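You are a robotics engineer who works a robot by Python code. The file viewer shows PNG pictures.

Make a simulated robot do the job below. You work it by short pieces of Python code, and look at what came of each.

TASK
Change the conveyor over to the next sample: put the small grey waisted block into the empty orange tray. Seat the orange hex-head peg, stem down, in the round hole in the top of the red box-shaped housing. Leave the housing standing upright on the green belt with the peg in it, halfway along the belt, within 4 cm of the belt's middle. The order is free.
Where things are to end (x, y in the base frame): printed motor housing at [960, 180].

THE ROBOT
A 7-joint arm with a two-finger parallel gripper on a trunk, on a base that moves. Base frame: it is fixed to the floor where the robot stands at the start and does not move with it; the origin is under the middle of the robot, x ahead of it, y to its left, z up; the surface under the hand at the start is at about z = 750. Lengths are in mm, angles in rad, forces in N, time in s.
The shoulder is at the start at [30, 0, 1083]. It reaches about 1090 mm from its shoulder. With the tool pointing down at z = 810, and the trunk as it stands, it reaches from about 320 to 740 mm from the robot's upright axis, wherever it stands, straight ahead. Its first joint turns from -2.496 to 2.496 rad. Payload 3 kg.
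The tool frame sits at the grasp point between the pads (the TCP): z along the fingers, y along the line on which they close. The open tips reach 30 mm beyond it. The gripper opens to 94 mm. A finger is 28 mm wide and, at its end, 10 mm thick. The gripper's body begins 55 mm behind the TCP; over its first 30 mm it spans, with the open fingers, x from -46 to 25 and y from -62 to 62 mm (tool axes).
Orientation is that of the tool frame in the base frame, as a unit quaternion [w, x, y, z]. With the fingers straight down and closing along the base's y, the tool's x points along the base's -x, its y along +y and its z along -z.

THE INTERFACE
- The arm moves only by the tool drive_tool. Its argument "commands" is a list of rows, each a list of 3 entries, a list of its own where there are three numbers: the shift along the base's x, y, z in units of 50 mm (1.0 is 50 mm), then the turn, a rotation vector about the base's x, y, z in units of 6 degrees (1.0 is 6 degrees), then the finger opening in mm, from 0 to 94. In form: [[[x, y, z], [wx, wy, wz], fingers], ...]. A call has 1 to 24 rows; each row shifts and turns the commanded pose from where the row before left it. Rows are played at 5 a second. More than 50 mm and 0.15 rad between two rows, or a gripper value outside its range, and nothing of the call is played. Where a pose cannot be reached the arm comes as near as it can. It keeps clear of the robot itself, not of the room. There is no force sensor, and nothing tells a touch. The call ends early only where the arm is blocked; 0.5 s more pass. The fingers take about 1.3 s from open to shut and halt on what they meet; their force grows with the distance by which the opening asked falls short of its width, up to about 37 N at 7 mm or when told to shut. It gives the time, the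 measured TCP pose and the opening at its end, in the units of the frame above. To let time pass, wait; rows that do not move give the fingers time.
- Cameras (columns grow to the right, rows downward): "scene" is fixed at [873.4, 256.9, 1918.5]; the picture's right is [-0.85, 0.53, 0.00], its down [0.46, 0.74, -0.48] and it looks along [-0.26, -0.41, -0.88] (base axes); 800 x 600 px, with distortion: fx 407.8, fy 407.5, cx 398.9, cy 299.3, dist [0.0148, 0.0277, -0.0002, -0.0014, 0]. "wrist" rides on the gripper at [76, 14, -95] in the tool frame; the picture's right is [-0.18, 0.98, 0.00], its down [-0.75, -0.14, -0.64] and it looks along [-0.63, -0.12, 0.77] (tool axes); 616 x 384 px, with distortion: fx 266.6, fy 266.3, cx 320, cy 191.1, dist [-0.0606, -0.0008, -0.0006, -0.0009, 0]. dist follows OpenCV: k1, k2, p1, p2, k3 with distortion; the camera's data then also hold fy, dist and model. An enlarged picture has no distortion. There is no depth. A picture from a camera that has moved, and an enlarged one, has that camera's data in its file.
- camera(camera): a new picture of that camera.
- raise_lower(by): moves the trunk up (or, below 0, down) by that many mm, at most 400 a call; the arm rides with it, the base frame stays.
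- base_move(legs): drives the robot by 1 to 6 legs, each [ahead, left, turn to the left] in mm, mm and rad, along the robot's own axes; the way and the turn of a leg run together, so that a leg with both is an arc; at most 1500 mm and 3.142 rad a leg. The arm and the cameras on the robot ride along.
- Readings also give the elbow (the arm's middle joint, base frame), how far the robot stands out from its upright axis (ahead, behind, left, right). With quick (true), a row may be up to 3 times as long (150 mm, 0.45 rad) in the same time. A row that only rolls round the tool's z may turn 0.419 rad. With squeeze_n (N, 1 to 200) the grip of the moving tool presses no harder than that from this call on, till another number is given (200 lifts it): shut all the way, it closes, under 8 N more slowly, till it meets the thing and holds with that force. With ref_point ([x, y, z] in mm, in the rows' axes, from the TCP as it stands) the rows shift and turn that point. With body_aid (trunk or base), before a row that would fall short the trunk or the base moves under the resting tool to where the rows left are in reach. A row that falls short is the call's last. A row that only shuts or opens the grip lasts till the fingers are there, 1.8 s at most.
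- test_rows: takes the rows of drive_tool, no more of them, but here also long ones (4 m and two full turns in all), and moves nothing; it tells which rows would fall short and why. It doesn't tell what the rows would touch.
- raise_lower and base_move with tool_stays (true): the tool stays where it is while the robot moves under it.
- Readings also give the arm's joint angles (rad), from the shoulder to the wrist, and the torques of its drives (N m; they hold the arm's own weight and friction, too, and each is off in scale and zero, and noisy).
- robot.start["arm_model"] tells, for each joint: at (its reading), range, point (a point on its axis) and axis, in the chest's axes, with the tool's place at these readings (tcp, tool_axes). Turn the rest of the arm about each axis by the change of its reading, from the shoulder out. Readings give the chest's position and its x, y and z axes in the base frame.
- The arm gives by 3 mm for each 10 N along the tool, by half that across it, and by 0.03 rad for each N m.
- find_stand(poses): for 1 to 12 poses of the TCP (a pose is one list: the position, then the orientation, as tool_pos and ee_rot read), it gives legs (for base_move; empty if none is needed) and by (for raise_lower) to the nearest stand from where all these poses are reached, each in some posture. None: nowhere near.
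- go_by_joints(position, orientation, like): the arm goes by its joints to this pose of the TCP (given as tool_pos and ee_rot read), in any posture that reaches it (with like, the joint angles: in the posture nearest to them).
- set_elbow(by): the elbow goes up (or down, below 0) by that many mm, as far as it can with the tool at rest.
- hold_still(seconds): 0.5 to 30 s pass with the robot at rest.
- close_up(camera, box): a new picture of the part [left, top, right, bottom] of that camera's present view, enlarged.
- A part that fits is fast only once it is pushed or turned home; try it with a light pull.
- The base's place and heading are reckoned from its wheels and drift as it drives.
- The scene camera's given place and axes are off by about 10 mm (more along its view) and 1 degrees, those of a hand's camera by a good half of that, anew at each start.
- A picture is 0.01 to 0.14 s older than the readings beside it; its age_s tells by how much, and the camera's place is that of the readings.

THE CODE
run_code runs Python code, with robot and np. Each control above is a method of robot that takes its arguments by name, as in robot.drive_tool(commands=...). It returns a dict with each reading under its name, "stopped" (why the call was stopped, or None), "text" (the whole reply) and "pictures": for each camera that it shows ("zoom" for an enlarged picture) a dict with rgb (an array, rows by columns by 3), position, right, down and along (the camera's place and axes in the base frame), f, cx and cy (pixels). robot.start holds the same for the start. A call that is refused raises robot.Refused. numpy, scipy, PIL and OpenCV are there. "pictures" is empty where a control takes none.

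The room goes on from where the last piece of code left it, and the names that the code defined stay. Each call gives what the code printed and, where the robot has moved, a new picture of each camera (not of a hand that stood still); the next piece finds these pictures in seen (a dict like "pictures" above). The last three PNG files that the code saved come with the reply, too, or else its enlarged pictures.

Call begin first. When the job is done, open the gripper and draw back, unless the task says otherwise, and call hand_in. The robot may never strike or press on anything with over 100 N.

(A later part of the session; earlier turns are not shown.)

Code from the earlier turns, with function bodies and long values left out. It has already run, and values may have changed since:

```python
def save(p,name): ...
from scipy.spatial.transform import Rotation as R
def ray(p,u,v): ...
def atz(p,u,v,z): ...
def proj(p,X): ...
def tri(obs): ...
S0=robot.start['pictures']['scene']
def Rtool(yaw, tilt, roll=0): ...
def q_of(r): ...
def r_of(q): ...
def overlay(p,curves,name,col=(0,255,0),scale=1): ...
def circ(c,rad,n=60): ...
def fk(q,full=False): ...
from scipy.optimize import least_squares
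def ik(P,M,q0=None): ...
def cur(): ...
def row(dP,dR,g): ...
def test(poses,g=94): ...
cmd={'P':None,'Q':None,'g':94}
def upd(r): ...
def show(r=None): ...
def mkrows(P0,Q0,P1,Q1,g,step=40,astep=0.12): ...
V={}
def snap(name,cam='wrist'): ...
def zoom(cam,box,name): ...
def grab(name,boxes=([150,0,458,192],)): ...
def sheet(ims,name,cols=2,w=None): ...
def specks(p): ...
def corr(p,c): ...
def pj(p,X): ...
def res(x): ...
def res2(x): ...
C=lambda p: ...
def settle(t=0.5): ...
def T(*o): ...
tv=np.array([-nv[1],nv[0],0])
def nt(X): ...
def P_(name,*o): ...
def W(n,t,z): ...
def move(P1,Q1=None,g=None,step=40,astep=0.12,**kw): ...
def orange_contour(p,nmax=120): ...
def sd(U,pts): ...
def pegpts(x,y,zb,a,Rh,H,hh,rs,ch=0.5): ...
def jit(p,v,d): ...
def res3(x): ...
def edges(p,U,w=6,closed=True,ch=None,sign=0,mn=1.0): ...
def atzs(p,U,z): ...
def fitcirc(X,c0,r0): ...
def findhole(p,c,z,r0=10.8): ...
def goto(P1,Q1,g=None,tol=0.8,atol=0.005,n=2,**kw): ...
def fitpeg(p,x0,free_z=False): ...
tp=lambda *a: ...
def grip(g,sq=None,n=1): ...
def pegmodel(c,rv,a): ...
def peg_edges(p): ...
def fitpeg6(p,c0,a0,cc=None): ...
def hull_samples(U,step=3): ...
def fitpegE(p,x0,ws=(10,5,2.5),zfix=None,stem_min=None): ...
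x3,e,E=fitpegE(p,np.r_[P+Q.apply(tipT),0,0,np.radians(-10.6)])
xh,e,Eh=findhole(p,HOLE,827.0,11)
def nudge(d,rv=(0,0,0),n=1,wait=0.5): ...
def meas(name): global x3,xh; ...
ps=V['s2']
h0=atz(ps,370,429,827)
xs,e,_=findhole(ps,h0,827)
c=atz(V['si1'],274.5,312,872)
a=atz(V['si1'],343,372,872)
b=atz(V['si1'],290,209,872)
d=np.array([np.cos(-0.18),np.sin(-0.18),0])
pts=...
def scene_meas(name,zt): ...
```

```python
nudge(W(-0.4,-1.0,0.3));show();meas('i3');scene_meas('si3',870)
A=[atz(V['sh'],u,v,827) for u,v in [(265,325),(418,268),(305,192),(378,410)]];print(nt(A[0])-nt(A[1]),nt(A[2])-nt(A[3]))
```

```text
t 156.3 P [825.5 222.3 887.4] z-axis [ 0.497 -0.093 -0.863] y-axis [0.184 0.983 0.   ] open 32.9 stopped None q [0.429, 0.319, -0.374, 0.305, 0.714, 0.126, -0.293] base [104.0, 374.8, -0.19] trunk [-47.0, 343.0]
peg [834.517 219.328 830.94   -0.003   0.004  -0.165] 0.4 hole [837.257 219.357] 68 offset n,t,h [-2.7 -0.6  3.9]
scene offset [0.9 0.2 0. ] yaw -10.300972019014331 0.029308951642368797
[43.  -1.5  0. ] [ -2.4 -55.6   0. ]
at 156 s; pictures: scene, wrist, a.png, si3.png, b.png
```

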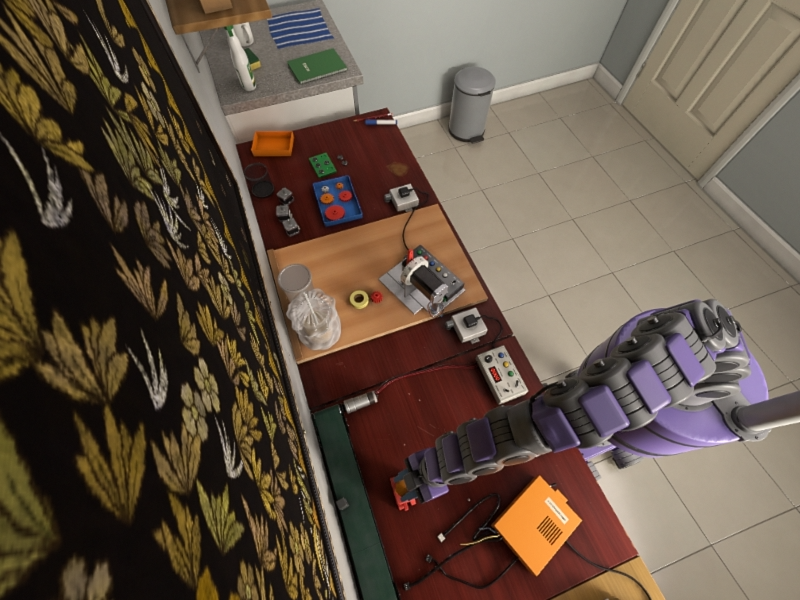

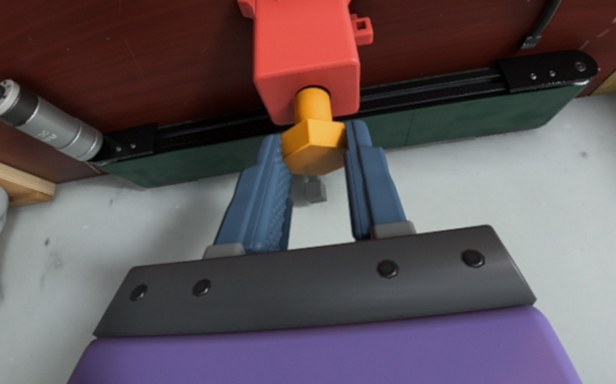

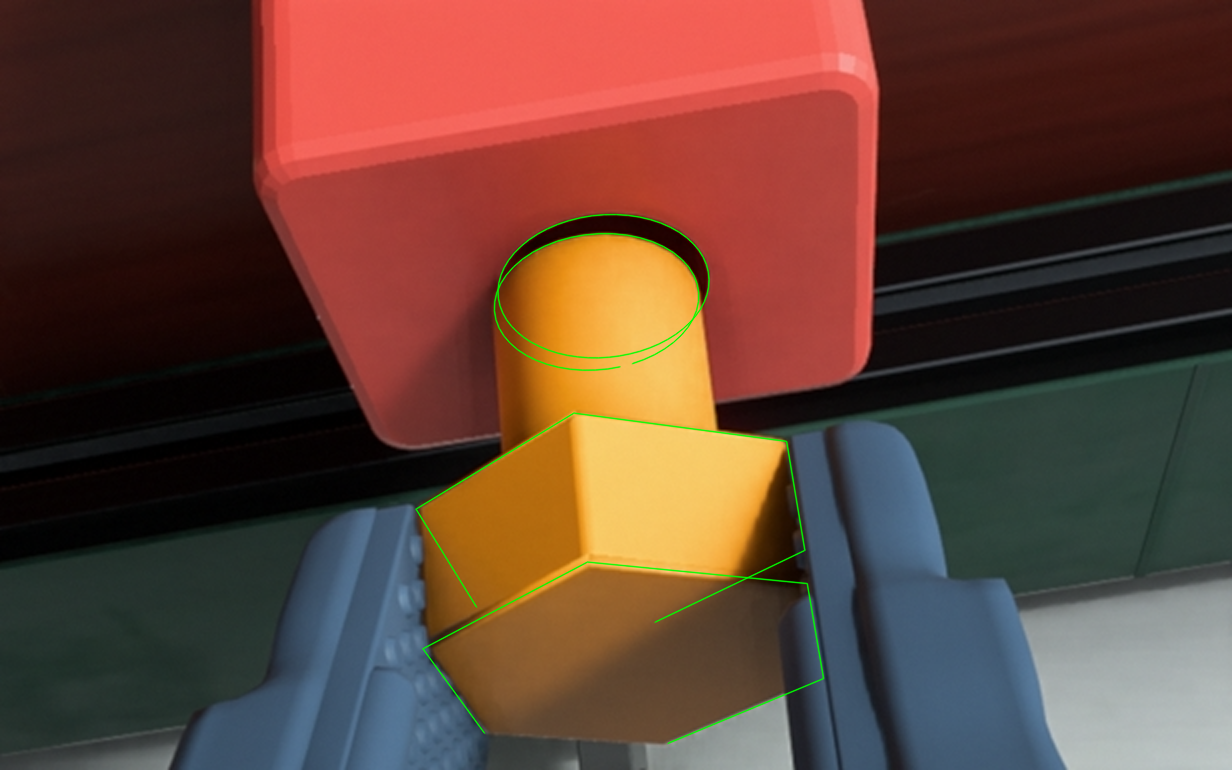

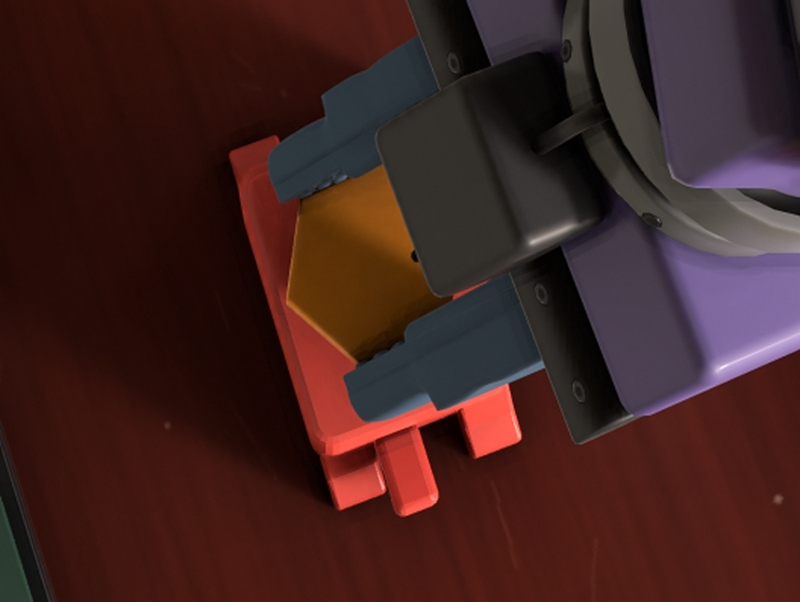

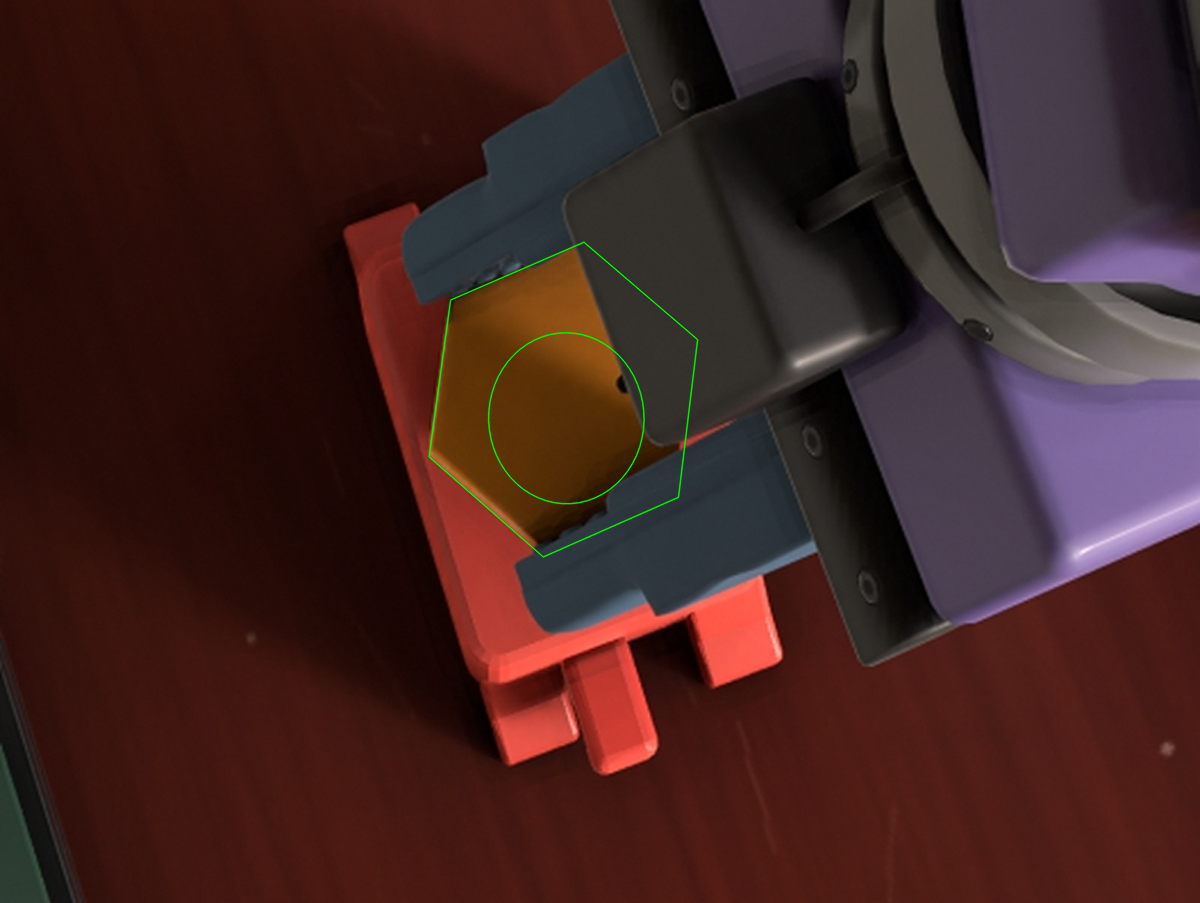

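```python
nudge(W(-0.2,0.4,0));nudge([0,0,-3.5],n=4);show();meas('i4');scene_meas('si4',867)
```

```text
t 158.5 P [825.5 220.7 887.5] z-axis [ 0.499 -0.093 -0.862] y-axis [0.184 0.983 0.001] open 32.9 stopped None q [0.431, 0.319, -0.374, 0.304, 0.709, 0.126, -0.29] base [103.9, 374.8, -0.19] trunk [-47.0, 343.0]
peg [835.445 218.961 831.096  -0.002   0.003  -0.16 ] 0.39 hole [838.845 218.933] 65 offset n,t,h [-3.3 -0.6  4.1]
scene offset [1.1 0.  0. ] yaw -10.426627867499546 0.032129707375206706
at 159 s; pictures: scene, wrist, a.png, si4.png, b.png
```

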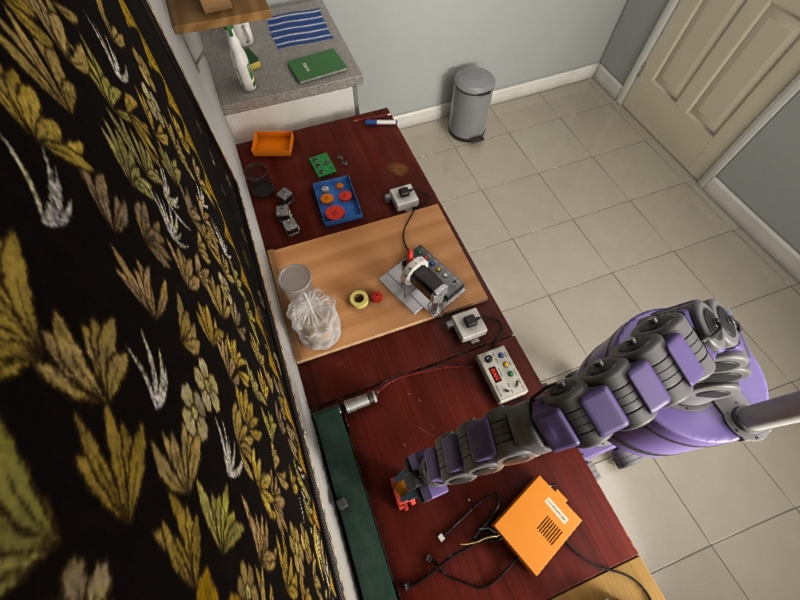

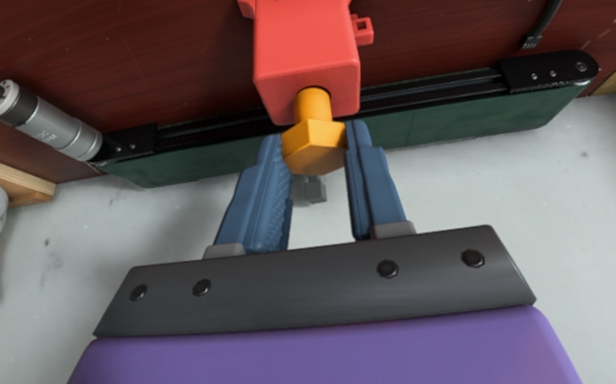

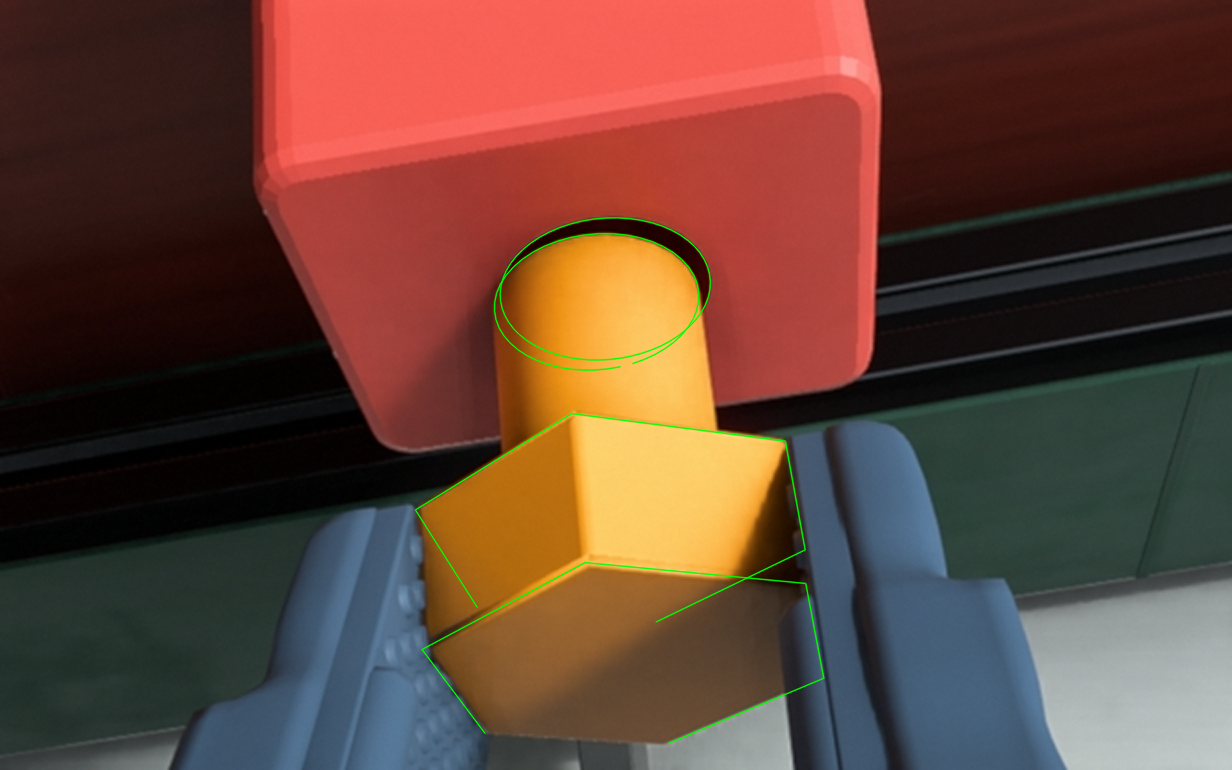

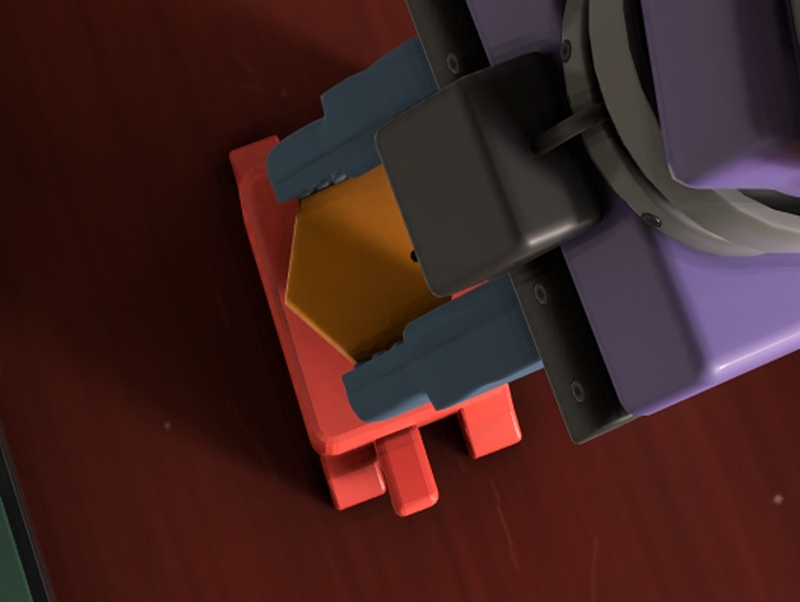

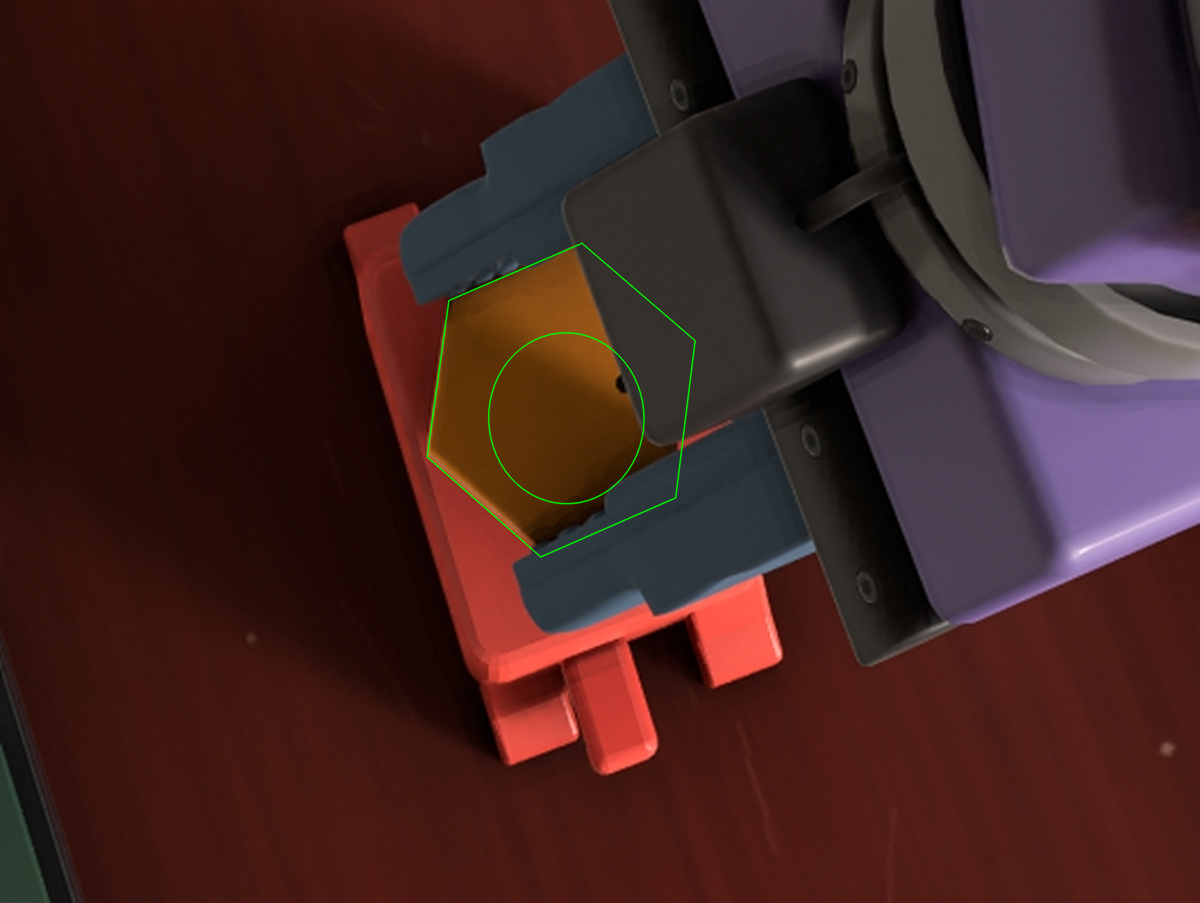

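```python
def rel(name):
    # stem end against the hole, with the stem's depth fixed by the contact seen in i4
    p=C(zoom('wrist',[235,50,395,180],name));return p
def stem_hole(p):
    # both circles back-projected on the plane of the housing's top
    global xh
    im=np.asarray(p['rgb']).astype(float)
    Es=edges(p,STEMU,w=4,ch=[0.3,1,-1.0],sign=-1)
    c=np.array(xh[:2])
    for w in (10,4,2.5):
        U=pj(p,np.array(circ([c[0],c[1],827],11,145))[:-1]);Eh=edges(p,U,w=w,sign=1)
        Eh=Eh[(sd(STEMH,Eh)>2.0)];X=atzs(p,Eh,827)
        c=least_squares(lambda x:np.linalg.norm(X[:,:2]-x,axis=1)-11.0,c,loss='cauchy',f_scale=0.1).x
    xh=np.r_[c,11];Es=Es[Es[:,1]<STEMU[:,1].mean()]
    cs,e=fitcirc(atzs(p,Es,827),c,10.5)
    print('stem-hole on the plane',nt(np.r_[cs[:2]-c,0]),'r',cs[2].round(2),len(Eh))
p=C(V['i4']);hd,st=pegmodel(x3[:3],x3[3:5],x3[5]);STEMU=pj(p,st[:48]);STEMH=pj(p,st)
stem_hole(p)
nudge([0,0,4.5],n=2);nudge(W(-1.4,0.7,0));show();stem_hole(rel('i5'));scene_meas('si5',868)
```

```text
stem-hole on the plane [ 1.8 -1.2  0. ] r 10.81 71
t 160.9 P [824.2 222.8 889.7] z-axis [ 0.497 -0.093 -0.863] y-axis [0.185 0.983 0.001] open 32.9 stopped None q [0.426, 0.316, -0.37, 0.307, 0.726, 0.126, -0.307] base [103.9, 374.8, -0.19] trunk [-47.0, 343.0]
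stem-hole on the plane [ 2.8 -1.7  0. ] r 10.91 74
scene offset [-0.4 -0.4  0. ] yaw -10.456472996780338 0.0287117193143267
at 161 s; pictures: scene, wrist, i5.png, si5.png, b.png
```

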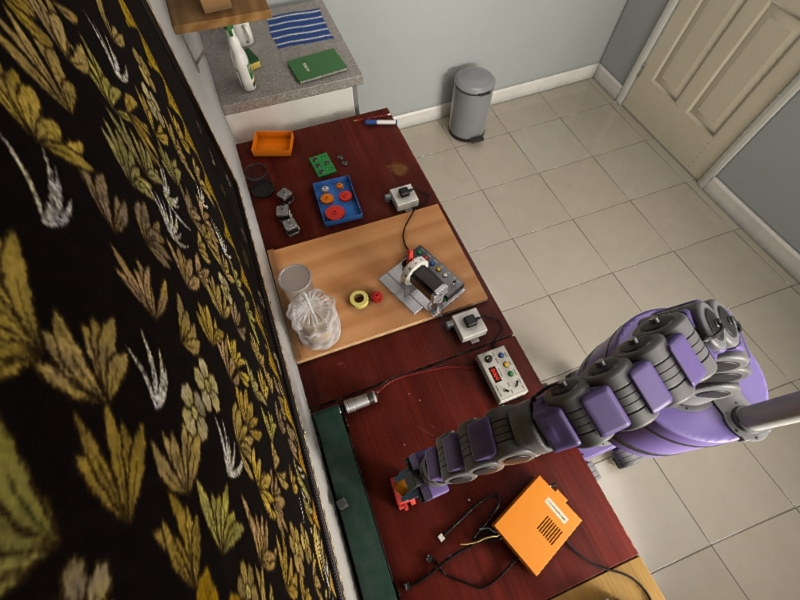

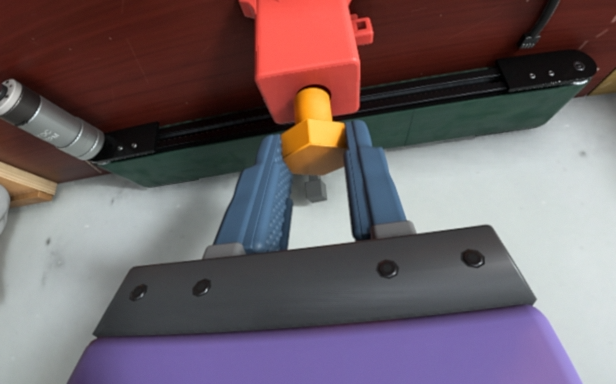

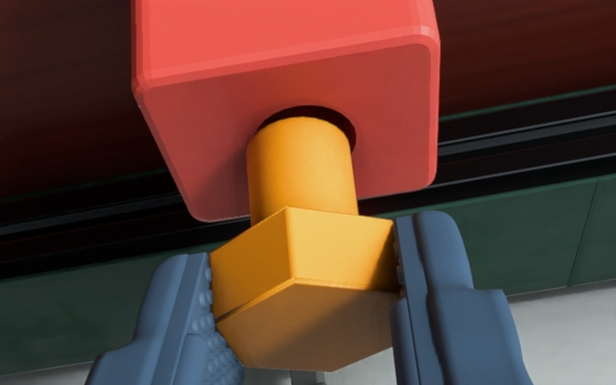

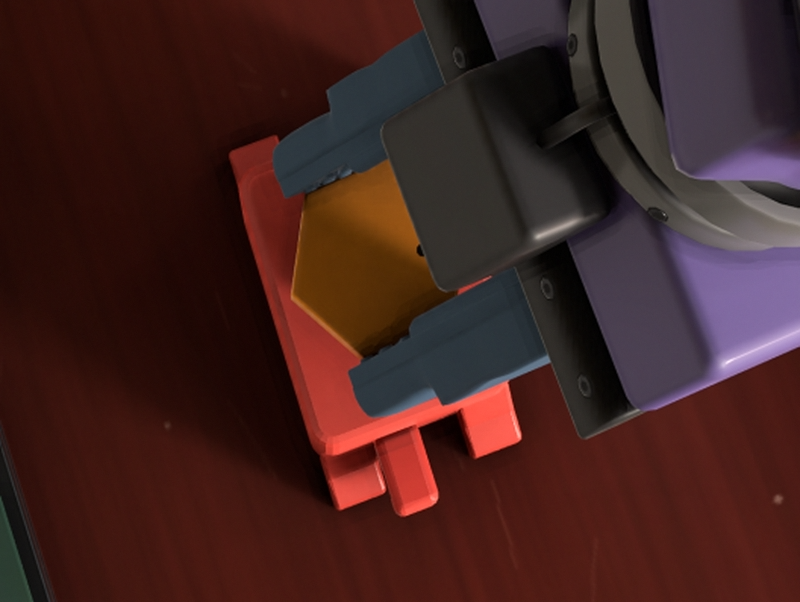

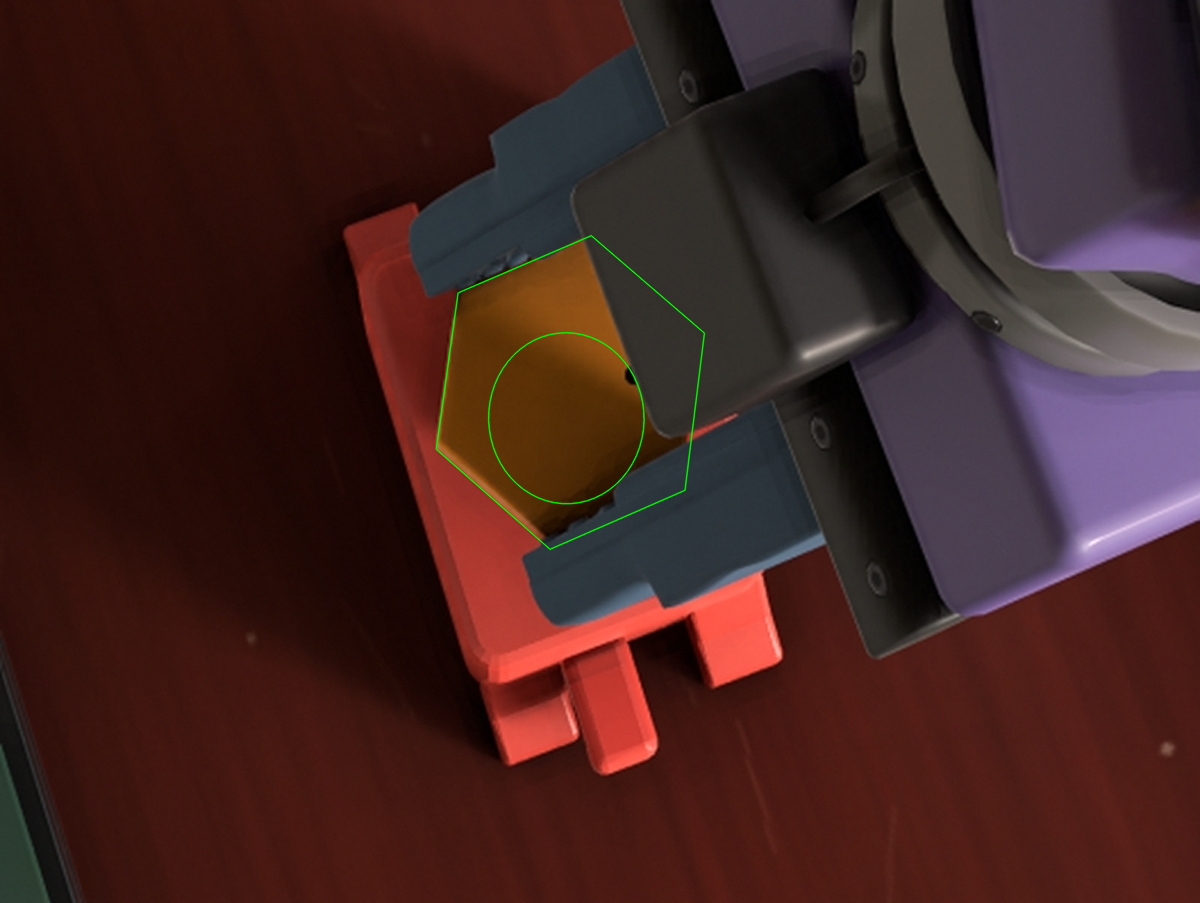

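```python
TGT=np.array([-0.35,1.1])
o=np.array([-0.4,-0.4])
for i in range(6):
    d=TGT-o[:2]
    if np.linalg.norm(d)<0.3: break
    nudge(W(0.7*d[0],0.7*d[1],0));o=scene_meas('si6',869);stem_hole(rel('i6'))
show()
if np.linalg.norm(TGT-o[:2])<0.45:
    nudge([0,0,-5],n=4);show();o=scene_meas('si6',865);stem_hole(rel('i6'))
```

```text
scene offset [-0.5  0.7  0. ] yaw -10.318415899367189 0.020485045253350265
stem-hole on the plane [ 2.5 -0.7  0. ] r 10.97 71
scene offset [0.  1.5 0. ] yaw -10.573493211920349 0.03356728604744674
stem-hole on the plane [2.1 0.2 0. ] r 10.82 67
scene offset [-0.7  1.7  0. ] yaw -10.403386049905778 0.02845761924429624
stem-hole on the plane [1.8 0.3 0. ] r 10.9 63
scene offset [-0.8  0.7  0. ] yaw -10.232505488058528 0.037492903458510085
stem-hole on the plane [ 0.8 -0.6  0. ] r 10.85 61
scene offset [-0.8  0.7  0. ] yaw -10.26251615283186 0.03217252985410113
stem-hole on the plane [ 0.8 -0.5  0. ] r 10.84 61
scene offset [-0.3  1.5  0. ] yaw -10.302929142055456 0.024760078836452593
stem-hole on the plane [1.8 0.1 0. ] r 10.97 65
t 166.7 P [824.3 224.  889.1] z-axis [ 0.499 -0.091 -0.862] y-axis [0.185 0.983 0.003] open 32.9 stopped None q [0.424, 0.318, -0.372, 0.307, 0.723, 0.126, -0.3] base [103.9, 374.8, -0.19] trunk [-47.0, 343.0]
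t 168.3 P [823.5 224.5 888.3] z-axis [ 0.504 -0.092 -0.859] y-axis [0.185 0.983 0.004] open 32.9 stopped None q [0.424, 0.319, -0.372, 0.307, 0.73, 0.12, -0.307] base [103.9, 374.8, -0.19] trunk [-47.0, 343.0]
scene offset [-0.1  1.2  0. ] yaw -10.458088800392208 0.03642785931926973
stem-hole on the plane [ 0.8 -0.   0. ] r 10.87 64
at 168 s; pictures: scene, wrist, si6.png, b.png, i6.png
```

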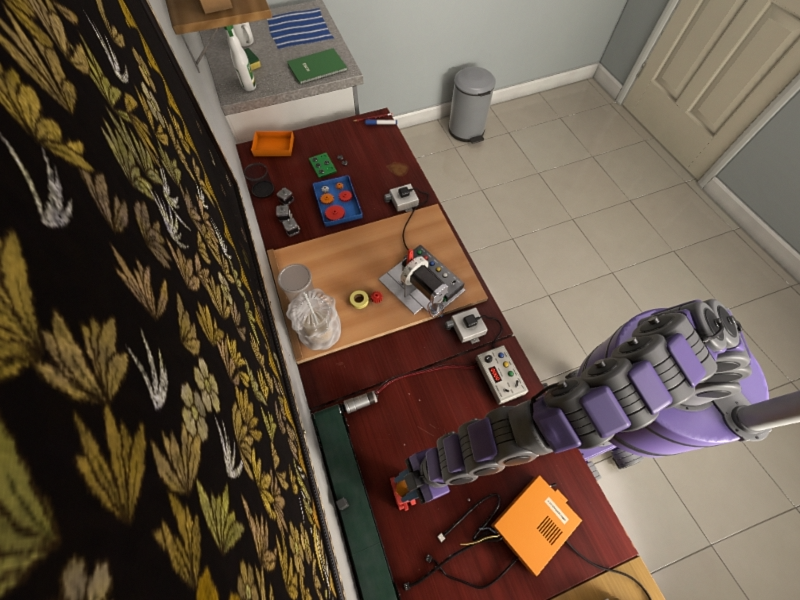

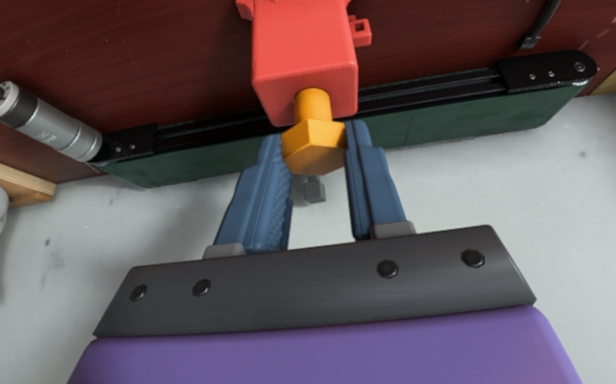

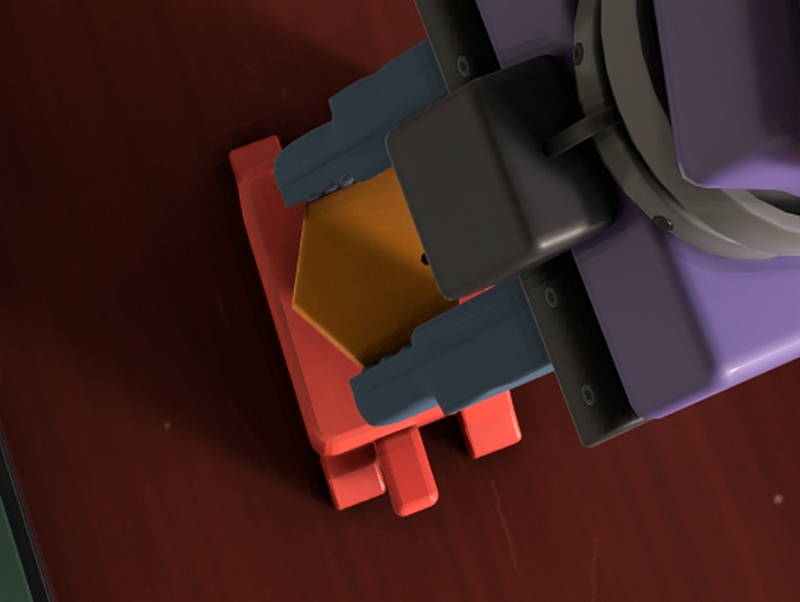

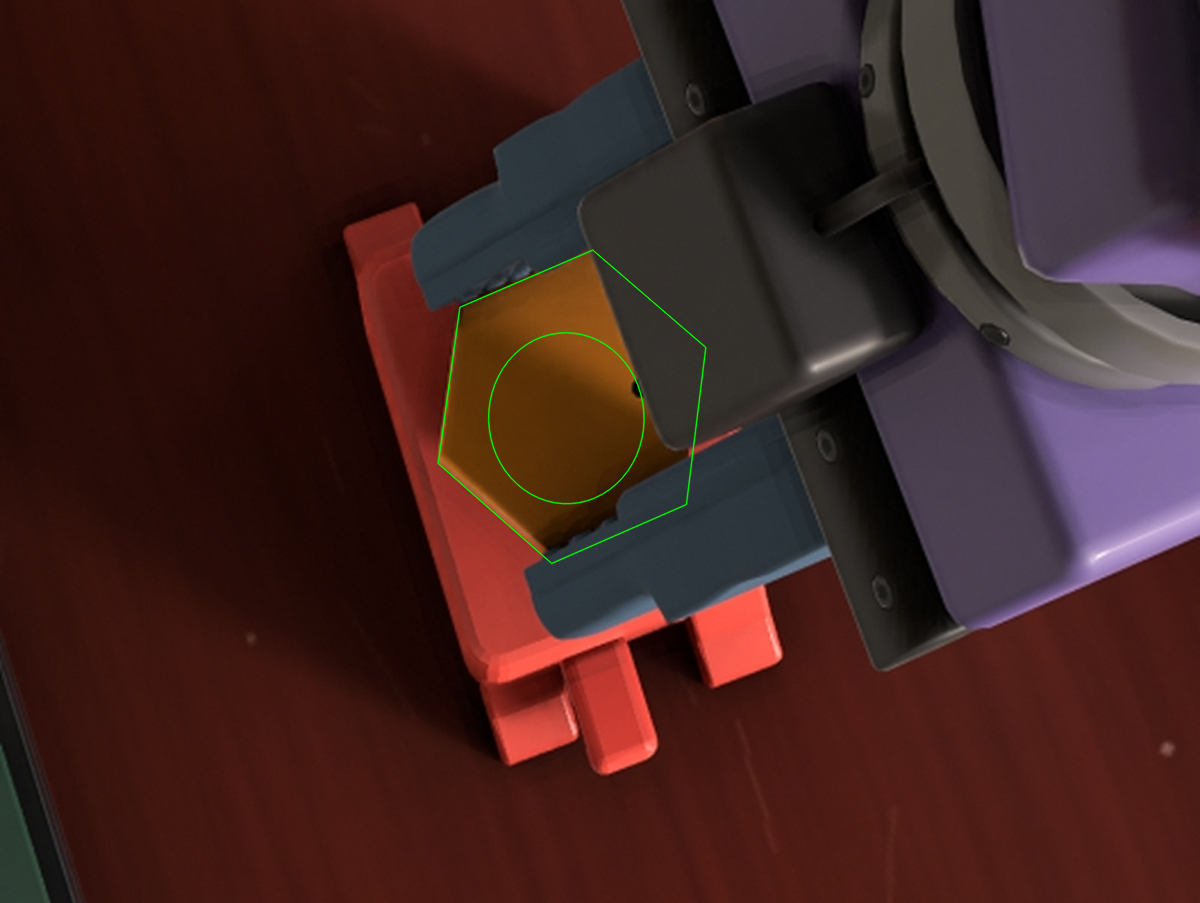

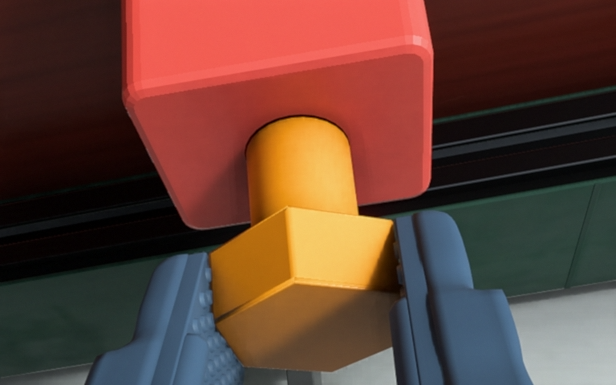

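```python
tipT=np.array([17.3,-0.2,57.5])
def pivot(d,deg,n=4,tip=None):
    P,Q=cur();rp=Q.apply(tipT if tip is None else tip)
    rv=-tv*np.radians(deg)
    upd(robot.drive_tool(commands=[row(np.array(d,float)/n,R.from_rotvec(rv/n),cmd['g']) for _ in range(n)],ref_point=list(map(float,rp))));settle()
nudge([0,0,2.5],n=2);show()
pivot(W(0,0,0),4);show();rel('i7')
nudge(W(-1.5,0,-1.0),n=4);show();rel('i8')
zoom('scene',[370,465,440,518],'si8')
```

```text
t 169.3 P [823.6 224.5 888.4] z-axis [ 0.499 -0.092 -0.862] y-axis [0.187 0.982 0.004] open 32.9 stopped None q [0.422, 0.318, -0.37, 0.307, 0.728, 0.122, -0.305] base [104.0, 374.8, -0.19] trunk [-47.0, 343.0]
t 171.1 P [822.6 225.  886.4] z-axis [ 0.554 -0.105 -0.826] y-axis [0.189 0.982 0.002] open 32.9 stopped None q [0.372, 0.309, -0.351, 0.342, 1.059, 0.08, -0.641] base [103.9, 374.8, -0.19] trunk [-47.0, 343.0]
t 172.6 P [819.  223.9 886.1] z-axis [ 0.554 -0.105 -0.826] y-axis [0.189 0.982 0.002] open 32.9 stopped None q [0.37, 0.307, -0.353, 0.346, 1.098, 0.08, -0.675] base [103.9, 374.8, -0.19] trunk [-47.0, 343.0]
at 173 s; pictures: scene, wrist, i7.png, i8.png, si8.png
```

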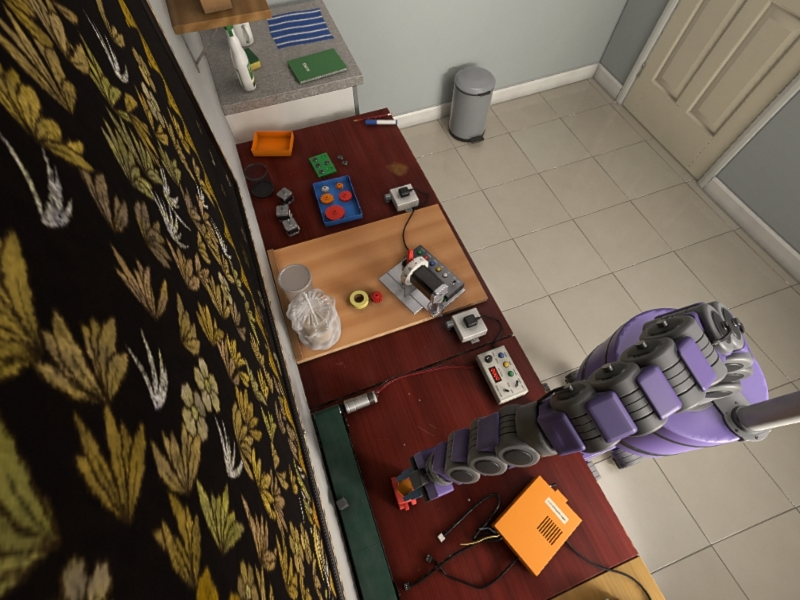

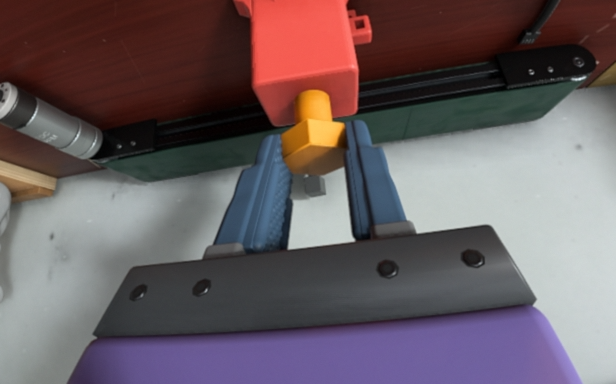

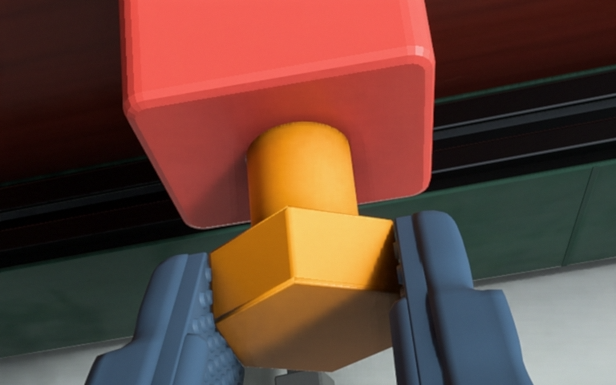

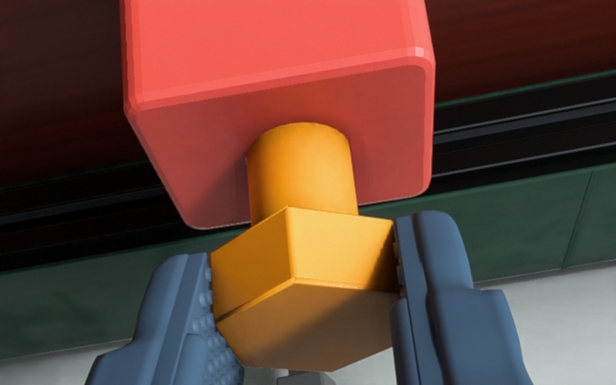

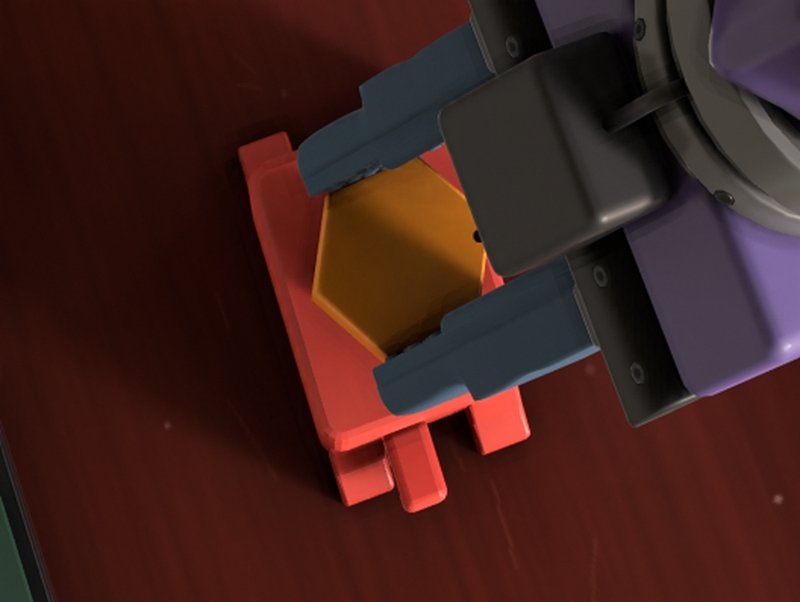

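```python
pivot(W(-0.5,0,-1.0),-4,n=6);show();rel('i7')
nudge(W(0,0,-2.0),n=3);show();rel('i8')
zoom('scene',[370,465,440,518],'si8')
```

```text
t 174.6 P [823.7 223.9 884.8] z-axis [ 0.495 -0.095 -0.864] y-axis [0.193 0.981 0.003] open 32.9 stopped None q [0.419, 0.318, -0.37, 0.311, 0.73, 0.122, -0.302] base [103.9, 374.8, -0.19] trunk [-47.0, 343.0]
t 176.0 P [822.6 224.  884.1] z-axis [ 0.495 -0.095 -0.864] y-axis [0.193 0.981 0.003] open 32.9 stopped None q [0.417, 0.318, -0.37, 0.312, 0.737, 0.119, -0.309] base [104.0, 374.8, -0.19] trunk [-47.0, 343.0]
at 176 s; pictures: scene, wrist, i7.png, i8.png, si8.png
```

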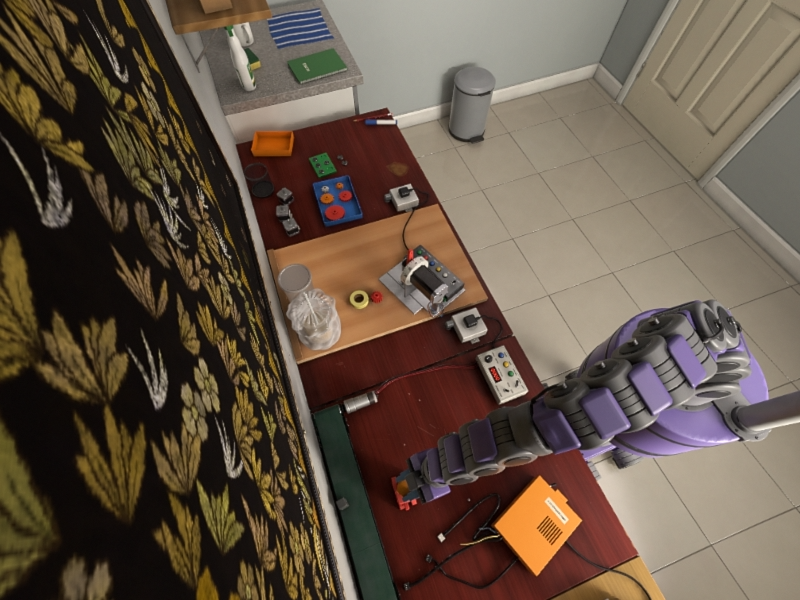

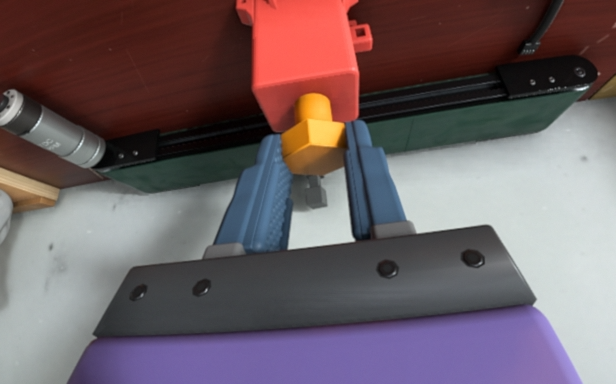

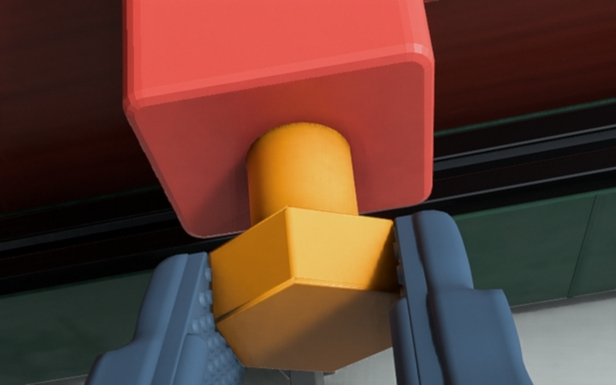

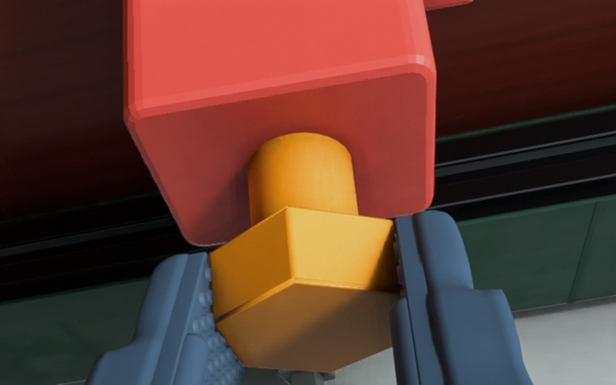

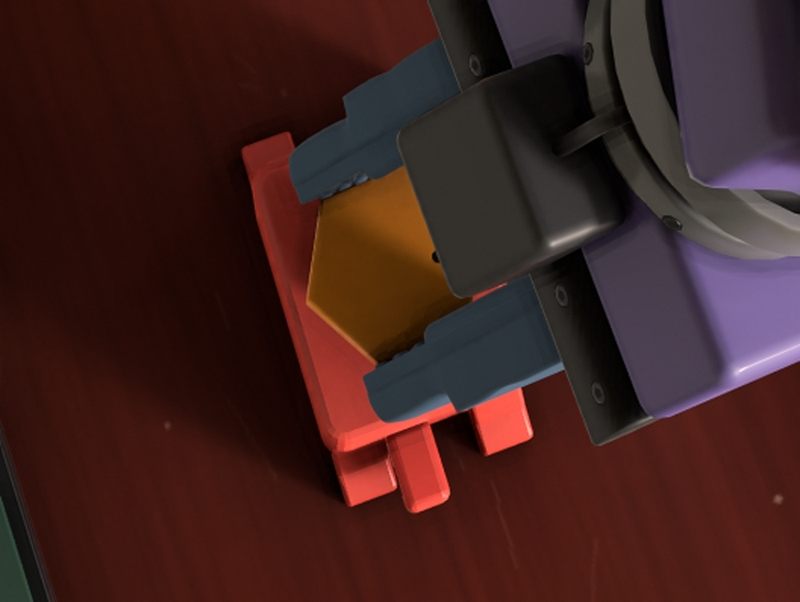

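```python
z0=cur()[0][2]
nudge([0,0,-8],n=6);show();rel('i7')
if z0-cur()[0][2]>5.5:
    nudge([0,0,-10],n=7);show();rel('i8')
zoom('scene',[370,465,440,518],'si8')
```

```text
t 178.0 P [822.1 224.8 874.3] z-axis [ 0.495 -0.095 -0.864] y-axis [0.193 0.981 0.003] open 32.9 stopped None q [0.419, 0.325, -0.372, 0.311, 0.73, 0.115, -0.304] base [104.0, 374.8, -0.19] trunk [-47.0, 343.0]
t 180.3 P [822.4 224.5 865. ] z-axis [ 0.495 -0.095 -0.864] y-axis [0.193 0.981 0.003] open 32.9 stopped None q [0.421, 0.332, -0.372, 0.311, 0.724, 0.108, -0.304] base [103.9, 374.8, -0.19] trunk [-47.0, 343.0]
at 180 s; pictures: scene, wrist, i7.png, i8.png, si8.png
```

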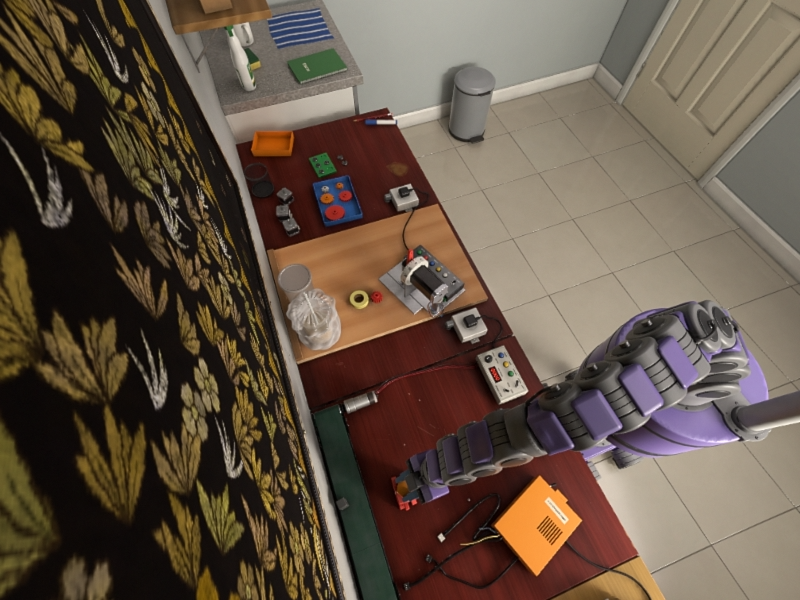

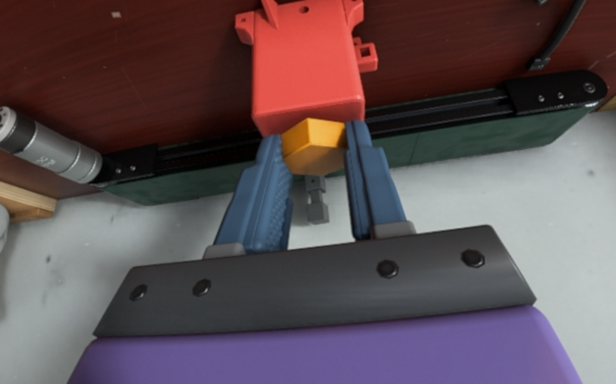

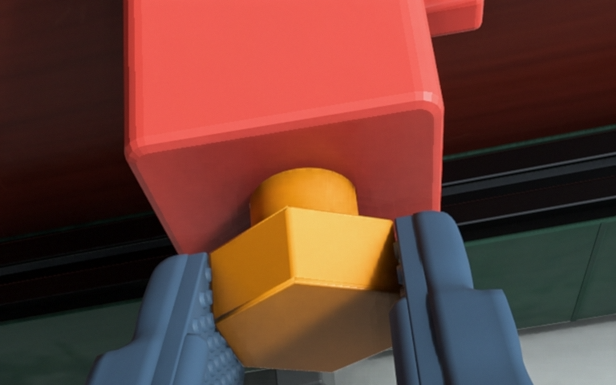

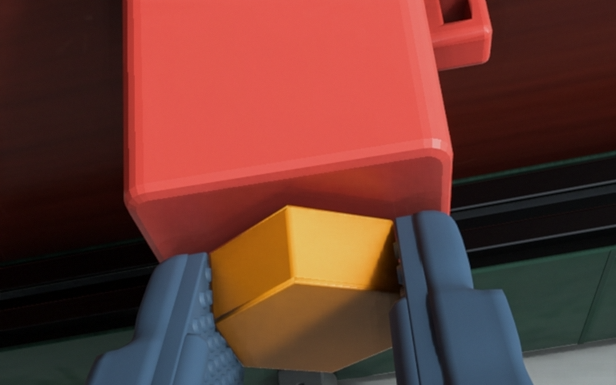

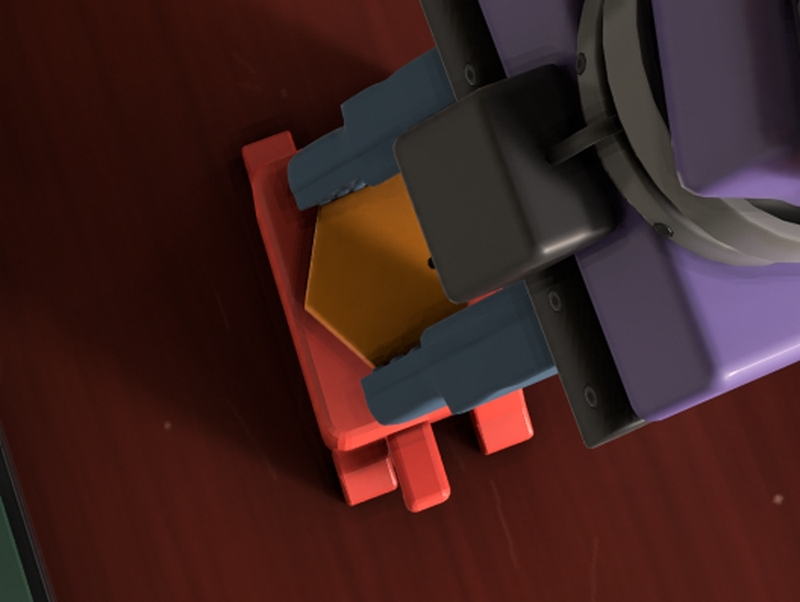

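```python
nudge([0,0,-5],n=4);show();rel('i7')
grip(44,None,1);grip(60);settle();show();rel('i8')
P,Q=cur()
move(P+[0,0,20],Q,step=10)
goto(W(735,382,880),Rtool(-11,50),g=70,n=0);show()
zoom('wrist',[235,20,395,150],'i9')
```

```text
t 181.7 P [822.8 224.2 861.9] z-axis [ 0.495 -0.095 -0.864] y-axis [0.193 0.981 0.003] open 32.9 stopped None q [0.422, 0.335, -0.372, 0.309, 0.714, 0.106, -0.295] base [103.9, 374.8, -0.19] trunk [-47.0, 343.0]
t 183.4 P [822.9 224.8 861.7] z-axis [ 0.496 -0.098 -0.863] y-axis [ 0.19   0.982 -0.002] open 59.9 stopped None q [0.421, 0.333, -0.374, 0.311, 0.707, 0.105, -0.286] base [103.9, 374.8, -0.19] trunk [-47.0, 343.0]
err [-0.5 -1.2  0.4] [-0.06  0.22  0.58]
t 187.2 P [795.1 229.4 880.4] z-axis [ 0.751 -0.139 -0.646] y-axis [ 0.181  0.983 -0.002] open 69.8 stopped None q [-0.41, 0.258, 0.597, 0.424, 0.187, -0.143, -1.107] base [104.0, 374.8, -0.19] trunk [-40.0, 350.0]
at 187 s; pictures: scene, wrist, i7.png, i8.png, i9.png
```

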